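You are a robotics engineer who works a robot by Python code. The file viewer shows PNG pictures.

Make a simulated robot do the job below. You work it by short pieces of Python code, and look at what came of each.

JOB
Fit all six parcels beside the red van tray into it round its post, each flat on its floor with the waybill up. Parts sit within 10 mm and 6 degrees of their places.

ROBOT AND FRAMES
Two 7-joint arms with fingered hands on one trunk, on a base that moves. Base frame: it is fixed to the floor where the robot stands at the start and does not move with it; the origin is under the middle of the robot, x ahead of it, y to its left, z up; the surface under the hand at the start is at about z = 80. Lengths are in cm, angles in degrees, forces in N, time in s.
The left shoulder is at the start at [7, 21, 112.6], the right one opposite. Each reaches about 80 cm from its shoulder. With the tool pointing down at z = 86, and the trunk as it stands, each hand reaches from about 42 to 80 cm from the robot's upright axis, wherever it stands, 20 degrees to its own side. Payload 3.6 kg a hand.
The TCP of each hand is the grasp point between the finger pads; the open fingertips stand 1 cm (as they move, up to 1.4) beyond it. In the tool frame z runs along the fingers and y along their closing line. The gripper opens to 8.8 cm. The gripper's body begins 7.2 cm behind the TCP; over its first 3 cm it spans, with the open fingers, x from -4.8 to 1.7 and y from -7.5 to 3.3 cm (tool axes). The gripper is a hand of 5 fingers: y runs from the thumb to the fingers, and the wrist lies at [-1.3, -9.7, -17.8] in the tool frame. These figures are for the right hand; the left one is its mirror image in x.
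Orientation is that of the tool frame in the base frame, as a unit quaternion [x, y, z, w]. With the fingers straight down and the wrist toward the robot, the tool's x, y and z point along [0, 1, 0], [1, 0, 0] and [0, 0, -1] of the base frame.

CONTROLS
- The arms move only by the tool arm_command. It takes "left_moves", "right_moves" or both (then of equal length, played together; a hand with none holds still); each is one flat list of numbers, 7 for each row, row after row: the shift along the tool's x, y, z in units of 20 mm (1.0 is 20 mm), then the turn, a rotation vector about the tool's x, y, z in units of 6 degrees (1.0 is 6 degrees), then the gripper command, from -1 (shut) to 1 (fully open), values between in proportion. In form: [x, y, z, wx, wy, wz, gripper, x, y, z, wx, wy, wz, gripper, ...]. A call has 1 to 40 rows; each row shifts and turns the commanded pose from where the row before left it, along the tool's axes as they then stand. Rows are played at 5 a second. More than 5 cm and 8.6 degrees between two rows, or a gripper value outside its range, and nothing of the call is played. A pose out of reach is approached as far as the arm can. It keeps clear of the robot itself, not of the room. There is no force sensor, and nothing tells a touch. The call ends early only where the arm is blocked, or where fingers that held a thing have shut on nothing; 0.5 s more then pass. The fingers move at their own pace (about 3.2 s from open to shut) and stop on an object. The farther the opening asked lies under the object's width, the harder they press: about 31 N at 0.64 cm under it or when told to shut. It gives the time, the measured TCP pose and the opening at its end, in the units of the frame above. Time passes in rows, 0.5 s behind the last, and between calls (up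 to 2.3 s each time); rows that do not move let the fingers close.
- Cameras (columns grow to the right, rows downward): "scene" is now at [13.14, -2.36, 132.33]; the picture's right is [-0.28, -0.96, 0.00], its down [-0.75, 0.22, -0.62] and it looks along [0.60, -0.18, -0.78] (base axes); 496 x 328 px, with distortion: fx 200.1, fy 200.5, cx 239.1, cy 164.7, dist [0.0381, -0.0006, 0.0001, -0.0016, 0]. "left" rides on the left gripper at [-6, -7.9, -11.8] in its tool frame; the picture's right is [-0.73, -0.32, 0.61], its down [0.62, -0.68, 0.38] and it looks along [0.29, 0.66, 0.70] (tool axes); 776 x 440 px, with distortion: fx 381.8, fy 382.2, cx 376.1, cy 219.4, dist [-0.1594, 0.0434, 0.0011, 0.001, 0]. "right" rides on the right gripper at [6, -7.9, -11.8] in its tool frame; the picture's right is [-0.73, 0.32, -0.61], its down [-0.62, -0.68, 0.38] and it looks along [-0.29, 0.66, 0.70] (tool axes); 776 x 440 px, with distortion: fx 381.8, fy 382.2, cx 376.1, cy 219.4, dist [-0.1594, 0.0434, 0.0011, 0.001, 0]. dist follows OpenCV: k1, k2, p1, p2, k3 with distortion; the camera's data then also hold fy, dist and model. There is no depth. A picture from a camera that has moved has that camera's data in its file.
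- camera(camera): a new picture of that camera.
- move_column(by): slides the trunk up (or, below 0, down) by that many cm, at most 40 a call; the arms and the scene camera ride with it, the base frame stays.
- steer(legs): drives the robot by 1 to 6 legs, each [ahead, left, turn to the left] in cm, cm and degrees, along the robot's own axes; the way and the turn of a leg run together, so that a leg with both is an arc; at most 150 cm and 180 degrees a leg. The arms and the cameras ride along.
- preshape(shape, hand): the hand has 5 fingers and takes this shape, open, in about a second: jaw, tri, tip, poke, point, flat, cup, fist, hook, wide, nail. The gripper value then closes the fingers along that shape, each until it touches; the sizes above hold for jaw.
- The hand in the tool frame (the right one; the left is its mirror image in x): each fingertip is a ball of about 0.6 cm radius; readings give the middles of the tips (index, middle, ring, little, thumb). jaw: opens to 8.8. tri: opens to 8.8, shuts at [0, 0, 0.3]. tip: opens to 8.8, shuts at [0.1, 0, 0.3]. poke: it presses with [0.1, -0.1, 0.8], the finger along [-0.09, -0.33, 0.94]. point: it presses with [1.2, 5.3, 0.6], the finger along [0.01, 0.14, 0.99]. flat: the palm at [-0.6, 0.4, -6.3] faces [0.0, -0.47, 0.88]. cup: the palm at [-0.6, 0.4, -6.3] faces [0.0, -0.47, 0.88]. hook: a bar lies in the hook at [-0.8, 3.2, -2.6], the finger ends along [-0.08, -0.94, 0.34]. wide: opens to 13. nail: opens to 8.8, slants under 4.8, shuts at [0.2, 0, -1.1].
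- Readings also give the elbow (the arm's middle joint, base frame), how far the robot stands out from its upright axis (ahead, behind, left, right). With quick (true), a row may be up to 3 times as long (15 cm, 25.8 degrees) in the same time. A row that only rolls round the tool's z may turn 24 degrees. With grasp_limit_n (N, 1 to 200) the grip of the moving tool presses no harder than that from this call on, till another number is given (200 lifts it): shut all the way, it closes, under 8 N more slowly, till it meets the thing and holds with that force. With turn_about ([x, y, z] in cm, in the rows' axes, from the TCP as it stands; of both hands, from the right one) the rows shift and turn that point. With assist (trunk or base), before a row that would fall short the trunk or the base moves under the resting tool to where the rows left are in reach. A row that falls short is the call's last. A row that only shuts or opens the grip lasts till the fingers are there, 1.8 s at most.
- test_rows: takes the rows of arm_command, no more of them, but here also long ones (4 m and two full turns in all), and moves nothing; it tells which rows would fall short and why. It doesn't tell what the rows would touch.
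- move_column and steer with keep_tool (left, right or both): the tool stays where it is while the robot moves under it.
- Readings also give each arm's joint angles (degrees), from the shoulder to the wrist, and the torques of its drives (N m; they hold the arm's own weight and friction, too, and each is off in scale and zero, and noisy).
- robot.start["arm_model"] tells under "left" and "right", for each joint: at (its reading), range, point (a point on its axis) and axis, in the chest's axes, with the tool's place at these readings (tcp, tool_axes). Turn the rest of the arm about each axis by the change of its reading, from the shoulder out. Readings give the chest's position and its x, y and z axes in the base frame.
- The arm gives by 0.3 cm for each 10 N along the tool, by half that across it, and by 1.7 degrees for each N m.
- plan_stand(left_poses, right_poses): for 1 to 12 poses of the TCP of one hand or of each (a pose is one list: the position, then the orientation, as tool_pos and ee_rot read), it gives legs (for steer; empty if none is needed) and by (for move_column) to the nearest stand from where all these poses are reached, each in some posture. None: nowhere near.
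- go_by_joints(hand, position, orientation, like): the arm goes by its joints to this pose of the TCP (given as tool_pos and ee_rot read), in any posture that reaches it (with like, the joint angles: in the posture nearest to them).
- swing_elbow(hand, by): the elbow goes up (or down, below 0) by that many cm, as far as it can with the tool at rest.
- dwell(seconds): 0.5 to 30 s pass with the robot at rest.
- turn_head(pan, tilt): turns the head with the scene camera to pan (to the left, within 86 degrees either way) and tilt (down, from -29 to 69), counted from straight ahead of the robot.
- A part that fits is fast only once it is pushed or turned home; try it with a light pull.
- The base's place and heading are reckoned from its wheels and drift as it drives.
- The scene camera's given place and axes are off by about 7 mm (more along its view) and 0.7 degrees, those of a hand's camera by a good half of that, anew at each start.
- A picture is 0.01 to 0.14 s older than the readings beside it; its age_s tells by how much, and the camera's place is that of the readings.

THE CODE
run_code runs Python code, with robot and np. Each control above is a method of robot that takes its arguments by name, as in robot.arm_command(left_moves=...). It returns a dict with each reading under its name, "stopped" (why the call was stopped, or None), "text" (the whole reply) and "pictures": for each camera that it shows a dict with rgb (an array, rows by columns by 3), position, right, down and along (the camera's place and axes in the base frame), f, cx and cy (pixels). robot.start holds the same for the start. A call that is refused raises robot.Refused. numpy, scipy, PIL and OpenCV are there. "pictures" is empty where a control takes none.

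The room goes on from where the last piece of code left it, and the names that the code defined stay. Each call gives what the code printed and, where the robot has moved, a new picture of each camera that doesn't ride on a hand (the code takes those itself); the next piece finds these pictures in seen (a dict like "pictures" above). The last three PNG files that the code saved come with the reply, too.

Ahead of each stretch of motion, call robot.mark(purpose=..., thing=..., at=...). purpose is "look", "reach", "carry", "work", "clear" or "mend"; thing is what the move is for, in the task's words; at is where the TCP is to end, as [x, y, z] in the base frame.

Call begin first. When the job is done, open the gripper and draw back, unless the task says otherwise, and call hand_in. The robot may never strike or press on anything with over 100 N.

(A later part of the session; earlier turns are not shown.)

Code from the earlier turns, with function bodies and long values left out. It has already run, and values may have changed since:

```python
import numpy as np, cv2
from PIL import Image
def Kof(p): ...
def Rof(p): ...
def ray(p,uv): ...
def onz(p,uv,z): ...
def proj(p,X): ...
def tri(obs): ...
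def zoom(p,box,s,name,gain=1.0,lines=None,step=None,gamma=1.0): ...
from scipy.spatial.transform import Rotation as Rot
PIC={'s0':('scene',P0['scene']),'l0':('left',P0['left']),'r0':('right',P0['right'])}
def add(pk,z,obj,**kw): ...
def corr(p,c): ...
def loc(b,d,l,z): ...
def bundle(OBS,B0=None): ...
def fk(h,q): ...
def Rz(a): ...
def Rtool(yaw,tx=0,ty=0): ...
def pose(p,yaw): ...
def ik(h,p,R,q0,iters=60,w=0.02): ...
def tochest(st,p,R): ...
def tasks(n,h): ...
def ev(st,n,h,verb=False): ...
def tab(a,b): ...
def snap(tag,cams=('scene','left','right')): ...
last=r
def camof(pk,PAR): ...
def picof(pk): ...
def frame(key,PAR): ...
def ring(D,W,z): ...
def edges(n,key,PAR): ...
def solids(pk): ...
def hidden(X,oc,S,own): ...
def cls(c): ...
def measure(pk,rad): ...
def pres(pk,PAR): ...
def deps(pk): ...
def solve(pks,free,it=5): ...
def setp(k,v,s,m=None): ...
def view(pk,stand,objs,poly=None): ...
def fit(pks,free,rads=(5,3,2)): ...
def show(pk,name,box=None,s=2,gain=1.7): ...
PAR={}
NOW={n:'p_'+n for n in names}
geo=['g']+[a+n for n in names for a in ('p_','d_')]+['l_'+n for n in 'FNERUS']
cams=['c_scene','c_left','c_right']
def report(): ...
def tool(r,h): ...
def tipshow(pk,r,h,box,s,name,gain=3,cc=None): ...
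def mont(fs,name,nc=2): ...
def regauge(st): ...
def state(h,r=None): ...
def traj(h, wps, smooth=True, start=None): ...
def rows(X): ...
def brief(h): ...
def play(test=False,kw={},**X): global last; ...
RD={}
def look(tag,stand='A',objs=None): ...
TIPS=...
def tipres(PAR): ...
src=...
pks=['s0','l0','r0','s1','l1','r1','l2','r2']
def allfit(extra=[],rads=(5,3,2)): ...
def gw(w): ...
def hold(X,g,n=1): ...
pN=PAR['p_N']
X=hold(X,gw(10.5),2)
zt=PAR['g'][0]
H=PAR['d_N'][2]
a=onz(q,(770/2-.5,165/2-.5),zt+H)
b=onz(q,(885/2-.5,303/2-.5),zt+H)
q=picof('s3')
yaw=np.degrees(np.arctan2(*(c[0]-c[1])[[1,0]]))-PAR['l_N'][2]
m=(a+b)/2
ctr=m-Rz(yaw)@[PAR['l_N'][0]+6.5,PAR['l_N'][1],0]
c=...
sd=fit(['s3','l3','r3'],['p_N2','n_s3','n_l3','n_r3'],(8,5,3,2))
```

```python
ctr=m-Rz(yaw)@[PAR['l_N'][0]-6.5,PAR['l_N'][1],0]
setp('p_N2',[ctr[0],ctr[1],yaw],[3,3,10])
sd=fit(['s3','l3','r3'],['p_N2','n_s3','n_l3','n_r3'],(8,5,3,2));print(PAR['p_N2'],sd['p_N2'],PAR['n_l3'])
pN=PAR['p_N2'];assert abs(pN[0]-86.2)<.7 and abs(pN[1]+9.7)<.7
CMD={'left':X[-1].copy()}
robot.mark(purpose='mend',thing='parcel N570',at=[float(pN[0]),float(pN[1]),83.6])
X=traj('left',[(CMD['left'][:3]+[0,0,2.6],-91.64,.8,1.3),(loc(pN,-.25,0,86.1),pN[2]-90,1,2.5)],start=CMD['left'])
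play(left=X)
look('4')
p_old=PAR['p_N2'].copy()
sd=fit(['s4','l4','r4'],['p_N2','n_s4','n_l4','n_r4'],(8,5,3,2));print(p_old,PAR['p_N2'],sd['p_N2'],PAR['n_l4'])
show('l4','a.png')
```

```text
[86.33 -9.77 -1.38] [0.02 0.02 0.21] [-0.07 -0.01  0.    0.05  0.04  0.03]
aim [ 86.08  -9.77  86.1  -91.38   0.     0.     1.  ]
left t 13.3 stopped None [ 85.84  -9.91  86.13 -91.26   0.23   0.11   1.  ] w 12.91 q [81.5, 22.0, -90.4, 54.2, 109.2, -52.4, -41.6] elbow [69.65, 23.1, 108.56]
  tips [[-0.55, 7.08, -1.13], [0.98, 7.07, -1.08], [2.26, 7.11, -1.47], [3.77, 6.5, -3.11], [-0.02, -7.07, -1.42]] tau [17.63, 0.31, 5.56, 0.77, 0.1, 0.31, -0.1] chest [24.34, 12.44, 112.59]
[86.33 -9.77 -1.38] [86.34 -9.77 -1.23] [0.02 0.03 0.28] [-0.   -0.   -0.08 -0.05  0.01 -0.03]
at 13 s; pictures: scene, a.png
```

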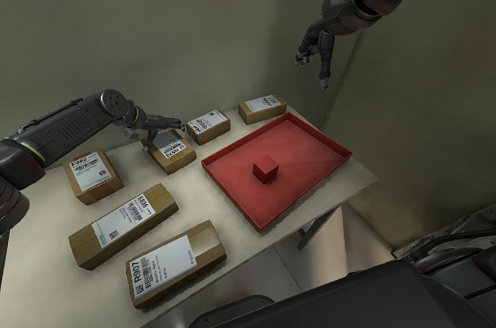

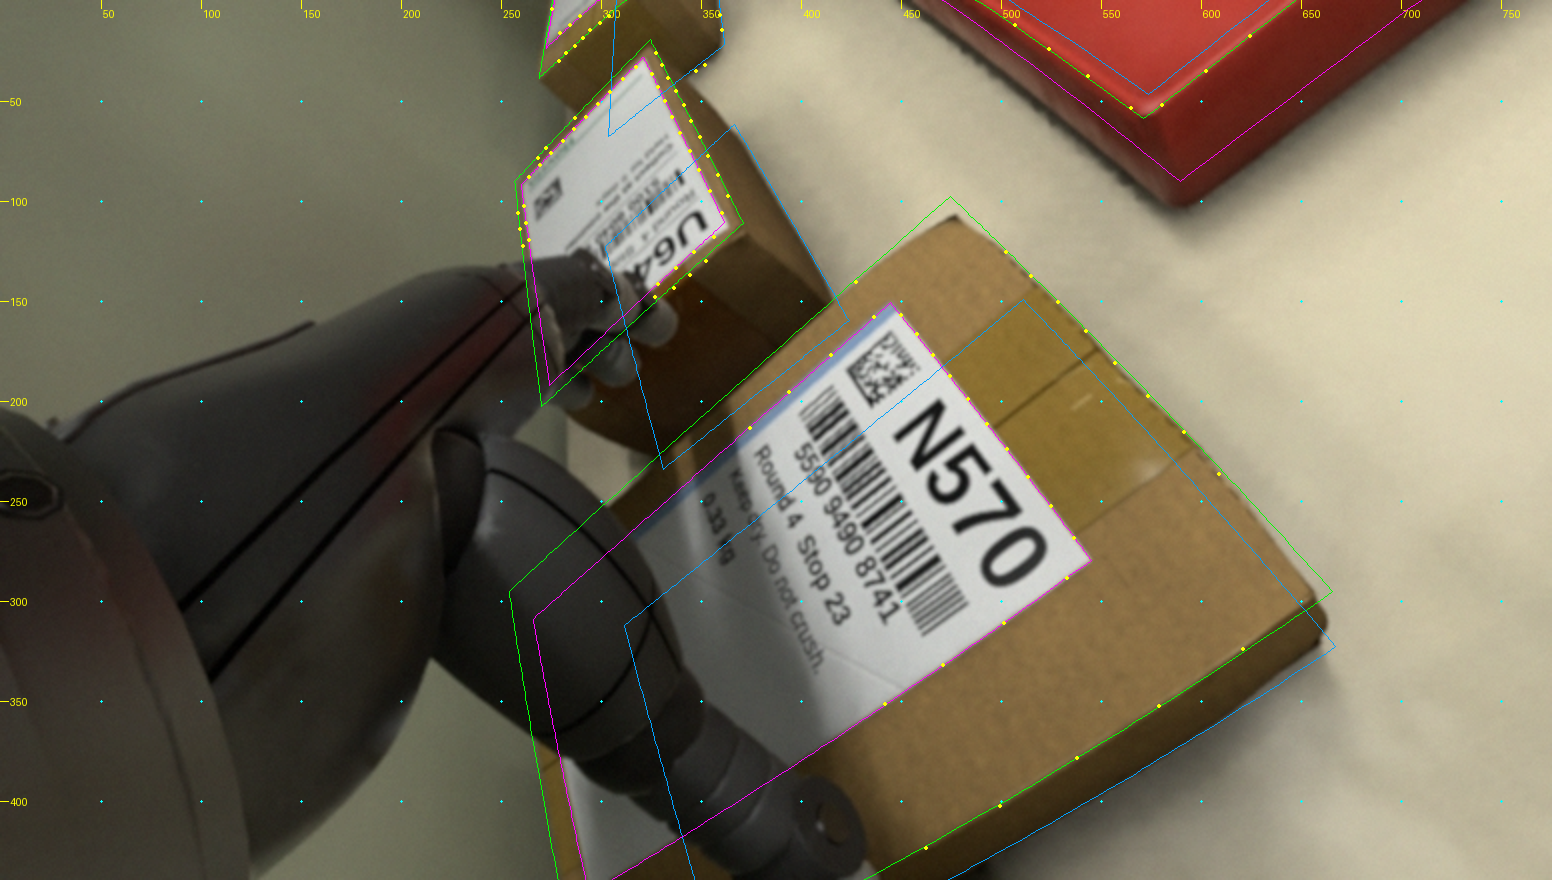

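```python
pN=PAR['p_N2']
robot.mark(purpose='reach',thing='parcel N570',at=[float(v) for v in loc(pN,-.25,0,83.55)])
X=traj('left',[(loc(pN,-.25,0,83.55),-91.3,1,1.5)])
X=hold(X,1,1);X=hold(X,gw(10.5),2)
play(left=X)
look('5')
sd=fit(['s5','l5','r5'],['p_N2','n_s5','n_l5','n_r5'],(8,5,3,2));print(PAR['p_N2'],sd['p_N2'],PAR['n_l5'])
show('l5','a.png');zoom(PIC['s5'][1],(110,110,220,200),10,'b.png',1.5);zoom(PIC['r5'][1],(0,0,200,140),6,'c.png',1.8)
```

```text
aim [ 86.09  -9.77  83.55 -91.3    0.     0.     0.62]
left t 15.4 stopped None [ 86.11  -9.8   83.63 -91.15  -0.    -0.23   0.62] w 12.43 q [78.4, 20.7, -89.1, 50.6, 109.3, -51.6, -45.1] elbow [69.24, 22.69, 106.83]
  tips [[-0.51, 6.41, -0.83], [0.94, 6.53, -0.79], [2.3, 6.5, -0.91], [3.58, 5.91, -2.55], [0.06, -6.81, -1.19]] tau [16.13, 0.82, 4.59, 0.89, 0.09, 0.04, -0.04] chest [24.31, 12.45, 112.59]
[86.36 -9.78 -1.36] [0.02 0.03 0.27] [-0.01  0.01 -0.09 -0.07  0.07  0.01]
at 15 s; pictures: scene, a.png, b.png, c.png
```

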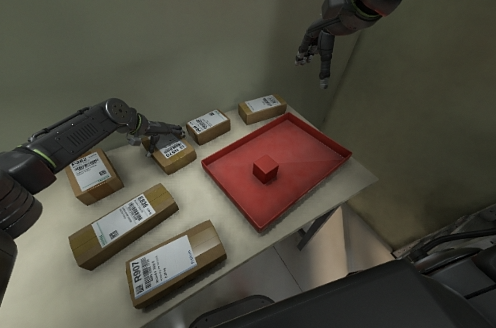

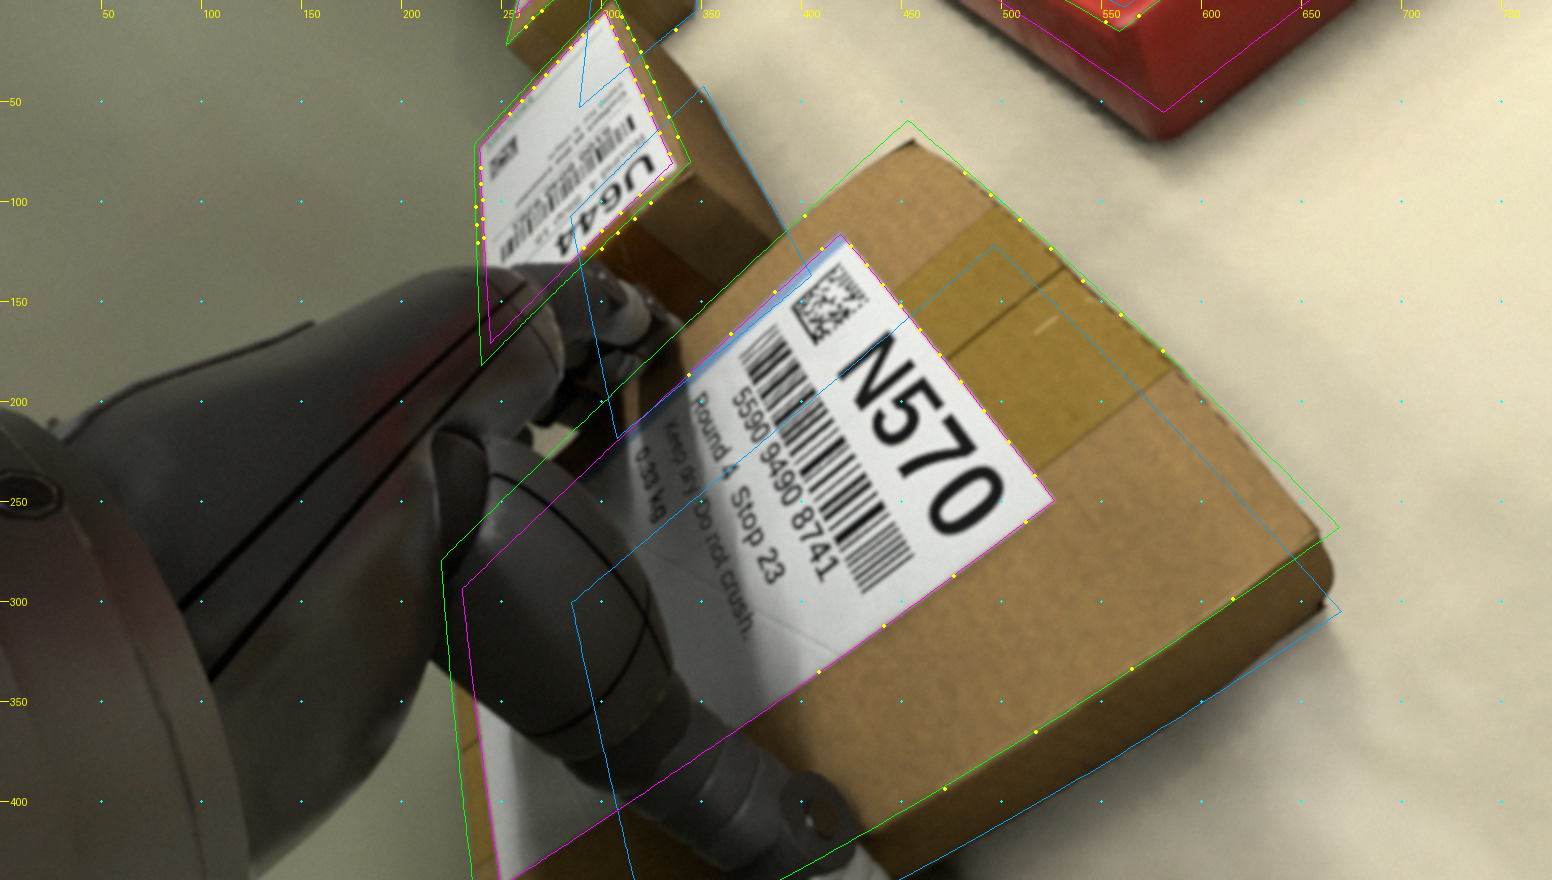

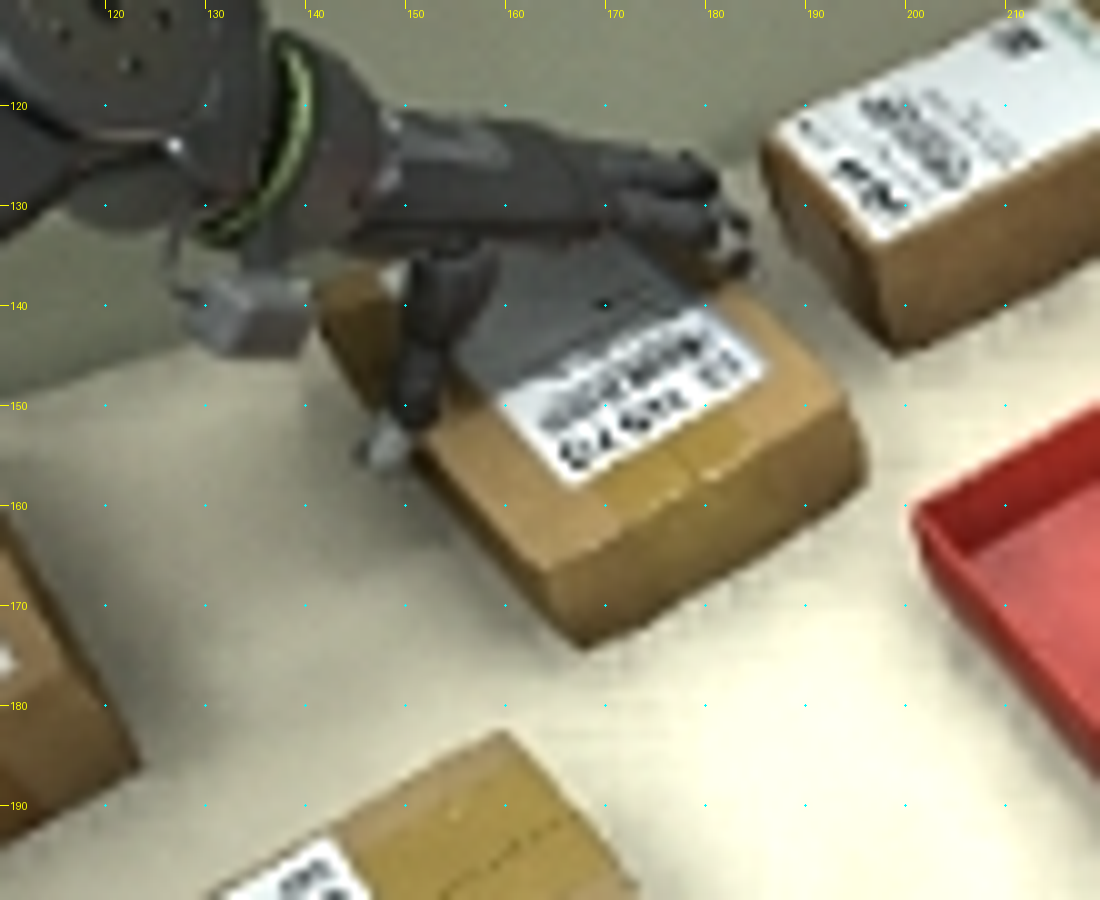

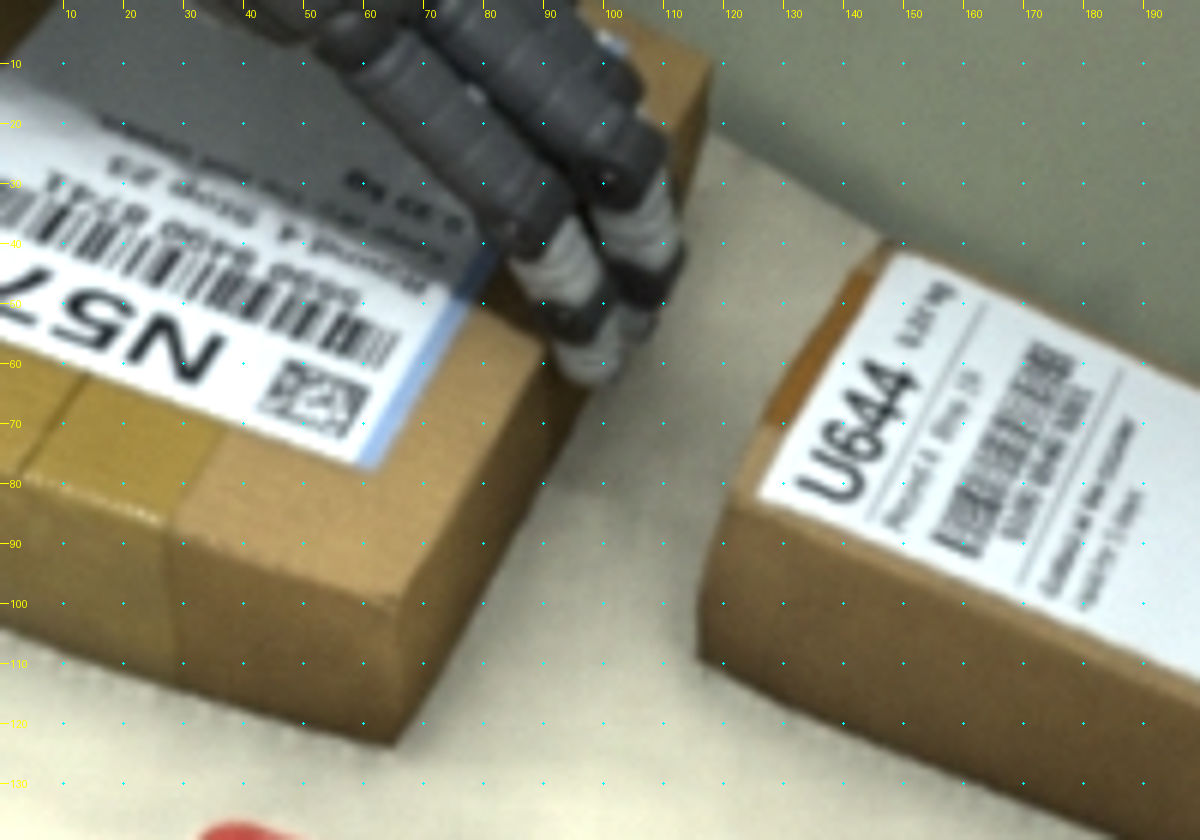

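```python
Tp=PAR['p_T']
robot.mark(purpose='carry',thing='parcel N570',at=[float(v) for v in loc(Tp,7.9,11.6,84.1)])
s0=state('left')
X=traj('left',[(s0[:3]+[0,0,2],-91.2,None,.8)])
play(left=X)
def inhand(n,h,key0,r0):
    o,M=frame(key0,PAR);t,R=tool(r0,h);return R.T@(o-t),R.T@M
def held(n,h,rel,tag,rads=(9,6,3,2),cs='slr',stand='A'):
    t,R=tool(last,h);o=t+R@rel[0];M=R@rel[1]
    yaw=np.degrees(np.arctan2(M[1,0]-M[0,1],M[0,0]+M[1,1]));rv=np.degrees(Rot.from_matrix(Rz(-yaw)@M).as_rotvec())
    key='h_'+n+tag;setp(key,[o[0],o[1],yaw,o[2],rv[0],rv[1]],[1,1,4,1,4,4]);NOW[n]=key
    if 's'+tag not in PIC: look(tag,stand)
    else:
        for c in 'slr': view(c+tag,stand,NOW)
    p0=PAR[key].copy();ks=[c+tag for c in cs]
    sd=fit(ks,[key]+['n_'+k for k in ks],rads);print('expected',p0,'\nseen',PAR[key],'sd',sd[key])
    return inhand(n,h,key,last)
rel=inhand('N','left','p_N2',RD['5'])
rel2=held('N','left',rel,'6')
show('l6','a.png');show('s6','b.png',(110,100,220,200),10,1.5);show('r6','c.png',(0,0,200,140),6)
```

```text
aim [ 86.11  -9.8   85.63 -91.2    0.     0.     0.62]
left t 16.8 stopped stopped in row 5 (left hand): the held thing left the tool; the commanded pose is now the measured one [ 86.34  -9.67  85.65 -91.15  -0.12  -0.23   0.62] w 11.45 q [80.1, 21.6, -88.5, 52.3, 108.9, -53.1, -43.4] elbow [69.67, 23.0, 107.35]
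  tips [[-0.59, 6.07, -0.47], [1.05, 6.41, -0.5], [2.31, 6.17, -0.69], [3.57, 5.51, -2.16], [0.05, -6.16, -0.64]] tau [17.79, 0.09, 5.95, 0.83, 0.23, 0.11, -0.05] chest [24.34, 12.44, 112.59]
t: 16.8
left_tool_pos: [86.34, -9.67, 85.65]
left_ee_rot: [1.0, -0.01, -0.002, 0.001]
left_width: 11.45
left_shape: wide
left_fingertips: [[-0.59, 6.07, -0.47], [1.05, 6.41, -0.5], [2.31, 6.17, -0.69], [3.57, 5.51, -2.16], [0.05, -6.16, -0.64]]
left_joint angles: [80.1, 21.6, -88.5, 52.3, 108.9, -53.1, -43.4]
left_joint torques: [17.79, 0.09, 5.95, 0.83, 0.23, 0.11, -0.05]
left_elbow: [69.67, 23.0, 107.35]
right_tool_pos: [54.04, -33.22, 113.34]
right_ee_rot: [0.851, 0.525, 0.0, -0.001]
right_width: 8.76
right_shape: jaw
right_fingertips: [[0.52, 4.84, 0.18], [-0.79, 5.06, 0.35], [-2.3, 5.01, 0.0], [-3.62, 4.76, -1.57], [0.03, -5.0, 0.14]]
right_joint angles: [-8.6, 128.3, 25.9, 116.0, 104.8, -56.5, 44.8]
right_joint torques: [6.6, 6.98, 5.37, -3.39, -0.26, 0.36, -0.02]
right_elbow: [15.3, -32.55, 131.89]
left joints allow a turn about the tool's z of: [20.0, -130.0]
trunk travel left (down, up): [-66.1, 27.9]
robot x, y, heading: [24.04, 12.72, -26.4]
stands out: [72.2, 26.7, 36.0, 52.3]
chest position: [24.34, 12.44, 112.59]
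chest axes: [[0.8939, -0.4483, -0.0029], [0.4483, 0.8939, 0.0007], [0.0023, -0.002, 1.0]]
head pan, tilt: [-16.4, 51.2]
stopped in row 5 (left hand): the held thing left the tool; the commanded pose is now the measured one
expected [86.59 -9.66 -1.36 82.22 -0.11 -0.  ] 
seen [86.44 -9.7  -1.37 80.27 -0.01 -0.59] sd [0.07 0.05 0.25 0.07 0.49 0.69]
at 17 s; pictures: scene, a.png, b.png, c.png
```

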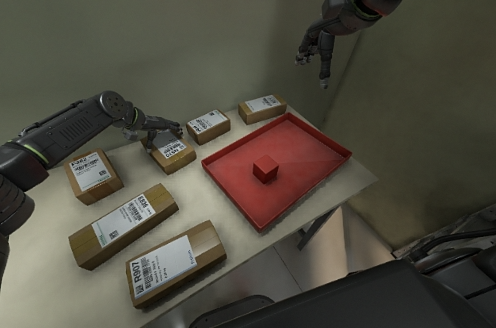

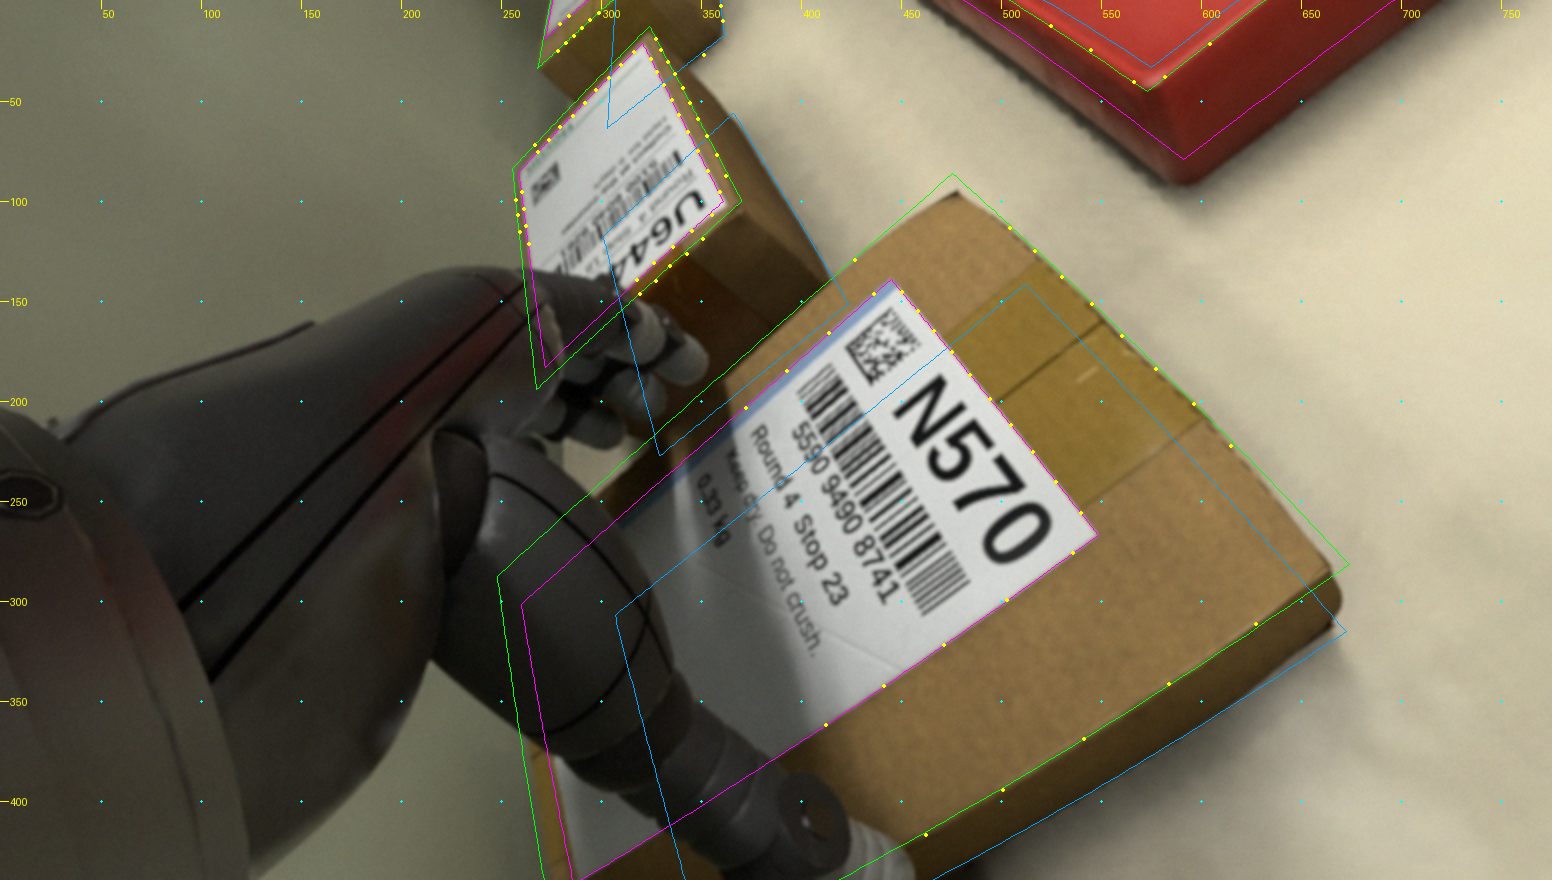

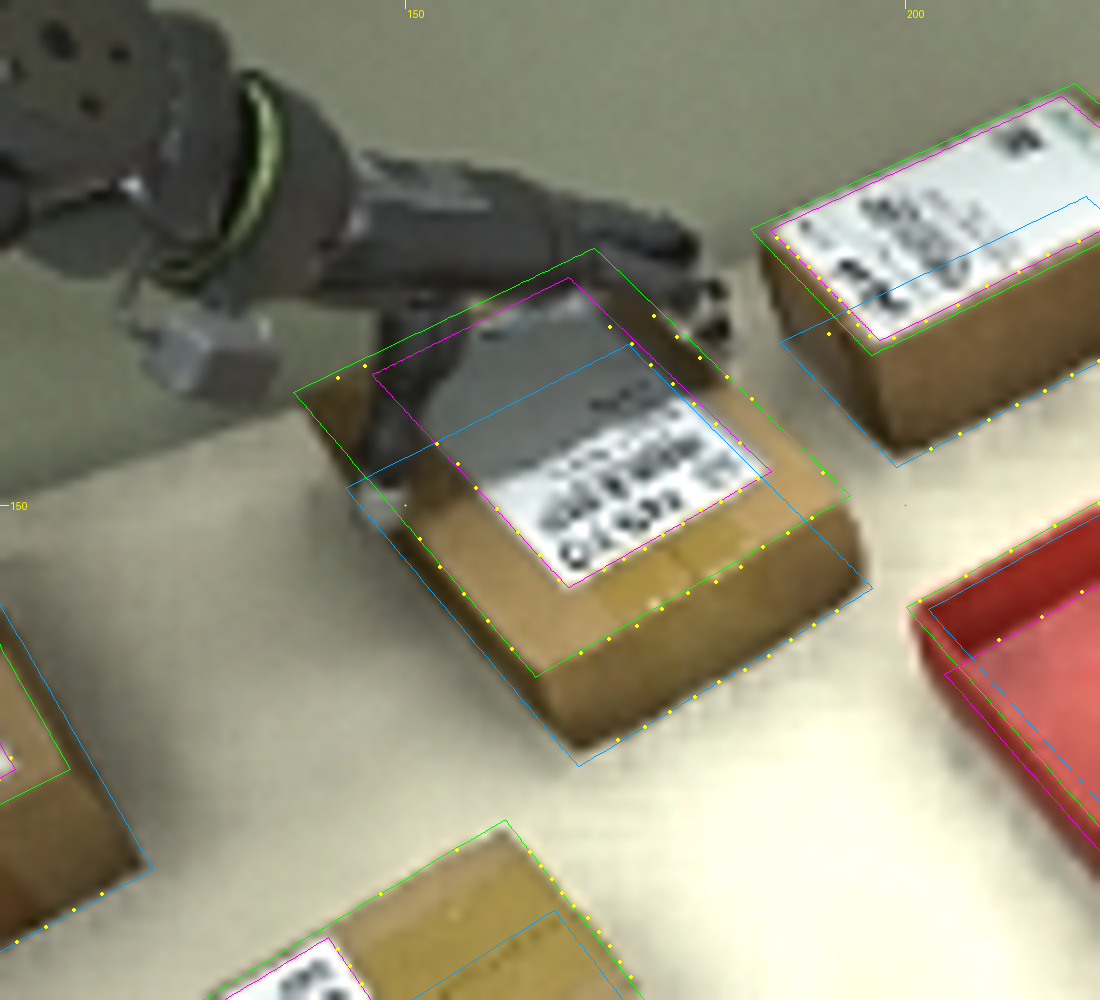

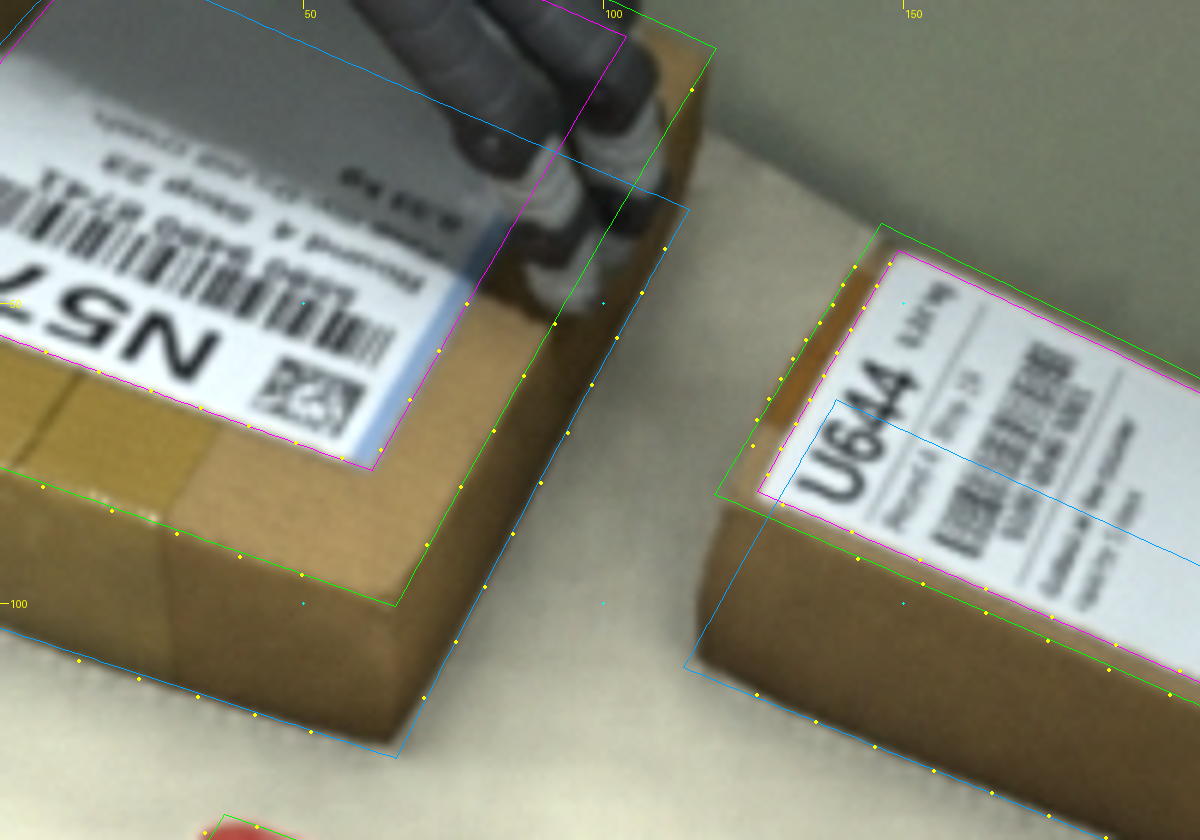

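```python
NOW['N']='p_N2'
fs=[]
for k in ('l0','l3','l6','l5','l1','l4'):
    zoom(PIC[k][1],(330,330,480,440),4,'t_'+k+'.png',3,gamma=.7);fs.append('t_'+k+'.png')
mont(fs,'a.png',3)
fs=[]
for k in ('s2','s3','s5','s6'):
    zoom(PIC[k][1],(105,110,195,175),9,'t_'+k+'.png',2,gamma=.7);fs.append('t_'+k+'.png')
mont(fs,'b.png',2)
fs=[]
for k in ('l0','l3','l6','l5','l1','l4'):
    zoom(PIC[k][1],(260,115,380,245),5,'t_'+k+'.png',3,gamma=.7);fs.append('t_'+k+'.png')
mont(fs,'c.png',3)
for f in 'abc': Image.open(f+'.png').copy().save(f+'.png')
```

```text
at 17 s; pictures: a.png, b.png, c.png
```

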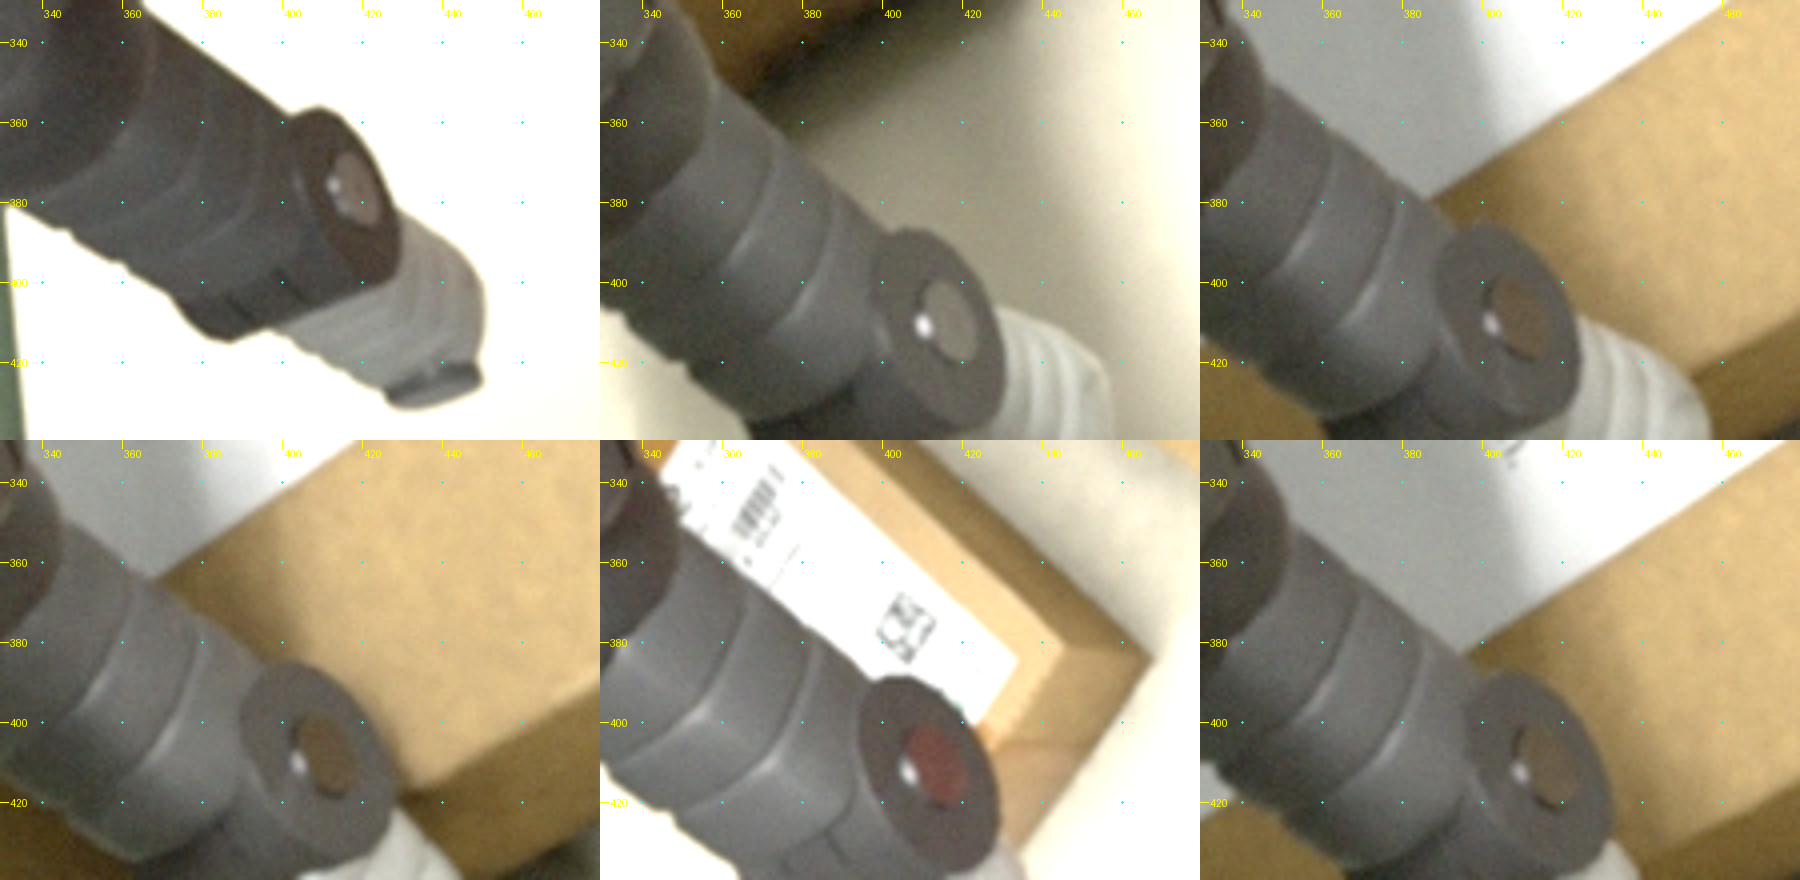

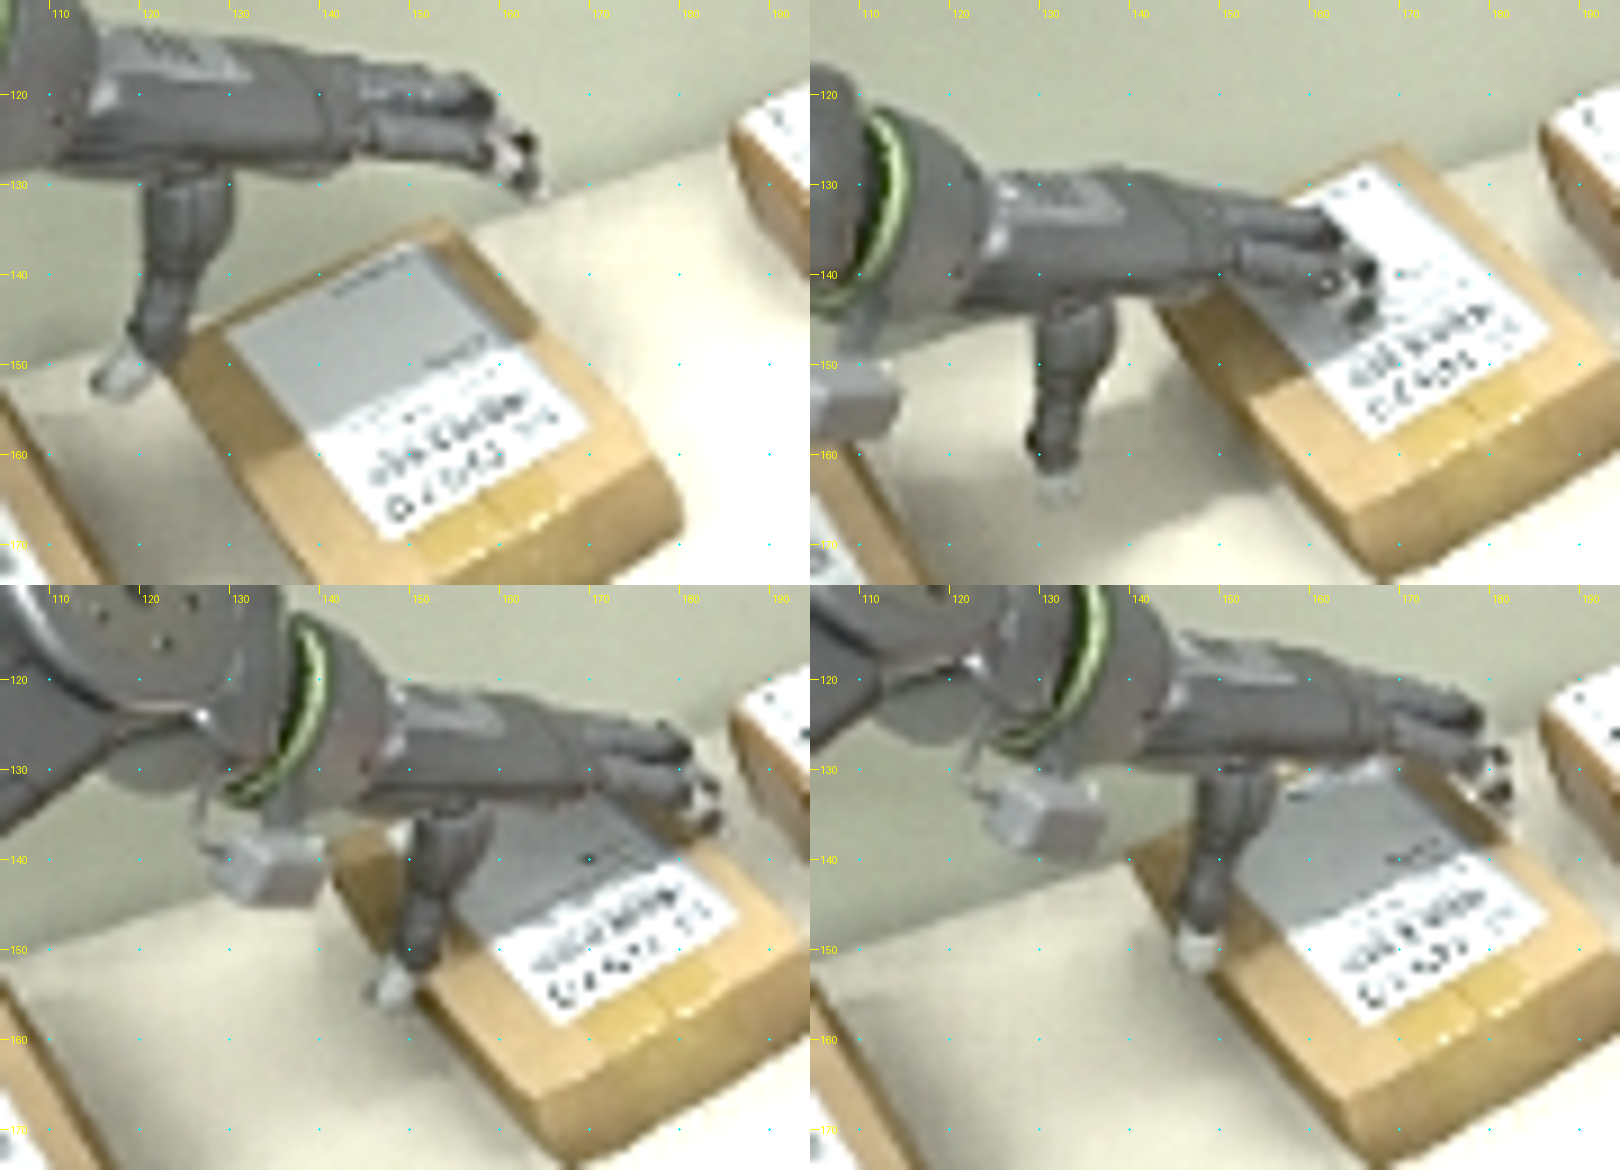

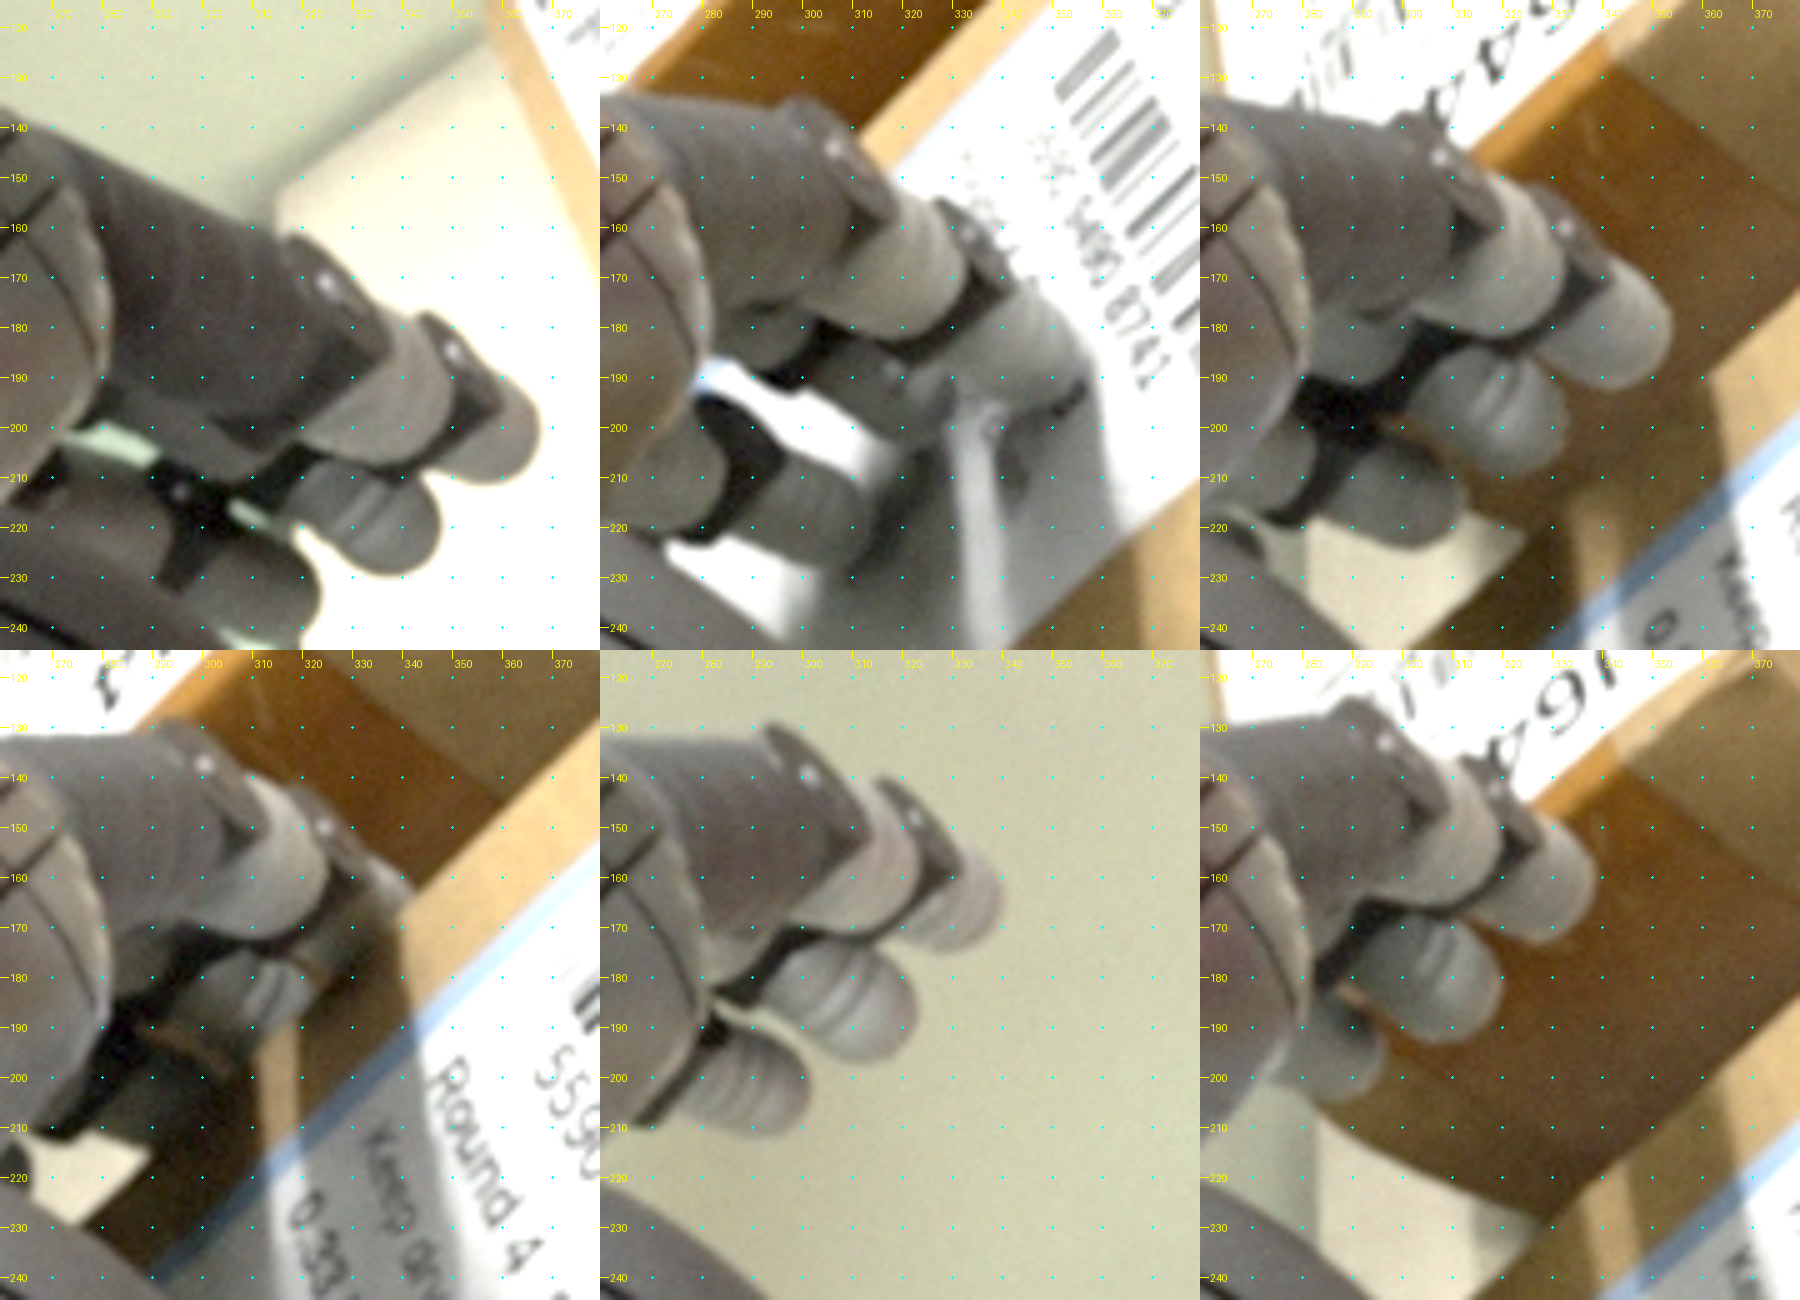

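```python
RD['0']=robot.start
def toolray(pk,uv,xp,h='left'):
    c,p=PIC[pk];q=corr(p,PAR['c_'+c]);t,R=tool(RD[pk[1:]],h);o=R.T@(q['position']-t);d=R.T@ray(q,uv);return o+d*(xp-o[0])/d[0]
for pk,ip,dip,pip in (('l0',(416,377),(351,187),(327,174)),('l3',(414,411),(335,164),(309,147)),('l6',(407,409),(334,162),(310,149)),('l5',(409,409),(326,152),(303,141)),('l4',(414,412),(320,145),(299,136))):
    tp=np.array(RD[pk[1:]]['left_fingertips']);a=toolray(pk,ip,-.7);b=toolray(pk,dip,-1.15);c=toolray(pk,pip,-1.3)
    sl=lambda u,v:(round(np.degrees(np.arctan2(abs(v[1])-abs(u[1]),v[2]-u[2]))),round(np.hypot(*(v-u)[1:]),2))
    print(pk,RD[pk[1:]]['left_width'],'thumb IP',a[1:],'tip',tp[4,1:],sl(a,tp[4]),'| PIP',c[1:],'DIP',b[1:],'tip',tp[0,1:],sl(c,b),sl(b,tp[0]))
for pk,pts in (('s2',dict(mcp=(124,140),ip=(122,148.5),tip=(117,151.5))),('s3',dict(mcp=(133,152),ip=(131.5,160),tip=(131.5,163.5))),('s5',dict(mcp=(152.5,144),ip=(150.5,151),tip=(147.5,154.5))),('s6',dict(mcp=(150,140),ip=(147.5,147),tip=(147,150.5)))):
    print(pk,{k:toolray(pk,v,-.2)[1:] for k,v in pts.items()})
```

```text
l0 8.75 thumb IP [-4.29 -1.47] tip [-4.96  0.11] (23, np.float64(1.72)) | PIP [ 3.75 -3.1 ] DIP [ 4.39 -1.21] tip [4.9  0.23] (19, np.float64(2.0)) (19, np.float64(1.53))
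l3 11.03 thumb IP [-5.56 -2.18] tip [-5.84 -0.38] (9, np.float64(1.82)) | PIP [ 5.1  -3.51] DIP [ 5.66 -1.54] tip [ 5.72 -0.44] (16, np.float64(2.05)) (3, np.float64(1.1))
l6 11.45 thumb IP [-5.39 -2.46] tip [-6.16 -0.64] (23, np.float64(1.97)) | PIP [ 5.19 -3.44] DIP [ 6.02 -1.51] tip [ 6.07 -0.47] (23, np.float64(2.1)) (3, np.float64(1.04))
l5 12.43 thumb IP [-5.58 -2.57] tip [-6.81 -1.19] (42, np.float64(1.85)) | PIP [ 4.97 -3.98] DIP [ 5.96 -2.15] tip [ 6.41 -0.83] (28, np.float64(2.08)) (19, np.float64(1.39))
l4 12.91 thumb IP [-5.69 -2.37] tip [-7.07 -1.42] (56, np.float64(1.68)) | PIP [ 5.   -4.23] DIP [ 6.07 -2.55] tip [ 7.08 -1.13] (32, np.float64(1.99)) (36, np.float64(1.74))
s2 {'mcp': array([-3.97, -4.2 ]), 'ip': array([-5.57, -1.91]), 'tip': array([-7.04, -1.72])}
s3 {'mcp': array([-3.79, -4.56]), 'ip': array([-5.44, -2.11]), 'tip': array([-6.03, -0.87])}
s5 {'mcp': array([-4.16, -4.43]), 'ip': array([-5.64, -2.26]), 'tip': array([-6.92, -1.54])}
s6 {'mcp': array([-4.14, -4.07]), 'ip': array([-5.73, -2.07]), 'tip': array([-6.34, -0.91])}
at 17 s; pictures: none, as the robot has not moved
```

```python
for c in 'slr': view(c+'6','A',NOW)
fit(['s6','l6','r6'],['p_N2','n_s6','n_l6','n_r6'],(4,3,2));pN=PAR['p_N2'];print(pN)
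tg=loc(pN,-.3,.45,83.75)
robot.mark(purpose='mend',thing='parcel N570',at=[float(v) for v in tg])
s0=state('left');s1=s0.copy();s1[6]=1
X=np.r_[[s0],traj('left',[(tg,pN[2]-90,1,1.)],start=s1)]
X=hold(X,1,1);X=hold(X,gw(10.2),6)
play(left=X)
look('7')
sd=fit(['s7','l7','r7'],['p_N2','n_s7','n_l7','n_r7'],(8,5,3,2));print(PAR['p_N2'],sd['p_N2'],PAR['n_l7'])
rel=inhand('N','left','p_N2',last);print(rel[0])
show('l7','a.png');zoom(PIC['s7'][1],(125,110,200,175),12,'b.png',2,gamma=.7)
```

```text
[86.39 -9.7  -1.42]
aim [ 86.1   -9.25  83.75 -91.42   0.     0.     0.57]
left t 21.3 stopped None [ 86.06  -9.31  83.95 -91.26  -0.23  -0.23   0.57] w 11.64 q [78.2, 22.1, -88.2, 52.7, 108.3, -51.7, -44.2] elbow [69.51, 23.71, 106.31]
  tips [[-0.56, 6.43, -0.75], [0.98, 6.51, -0.6], [2.31, 6.54, -0.88], [3.57, 5.51, -2.16], [0.04, -6.27, -0.6]] tau [14.9, 0.88, 3.7, 0.33, -0.28, -0.39, -0.1] chest [24.19, 12.5, 112.46]
[86.35 -9.39 -1.44] [0.03 0.03 0.26] [-0.05  0.05 -0.04 -0.01  0.08  0.02]
[0.31 0.06 3.75]
at 21 s; pictures: scene, a.png, b.png
```

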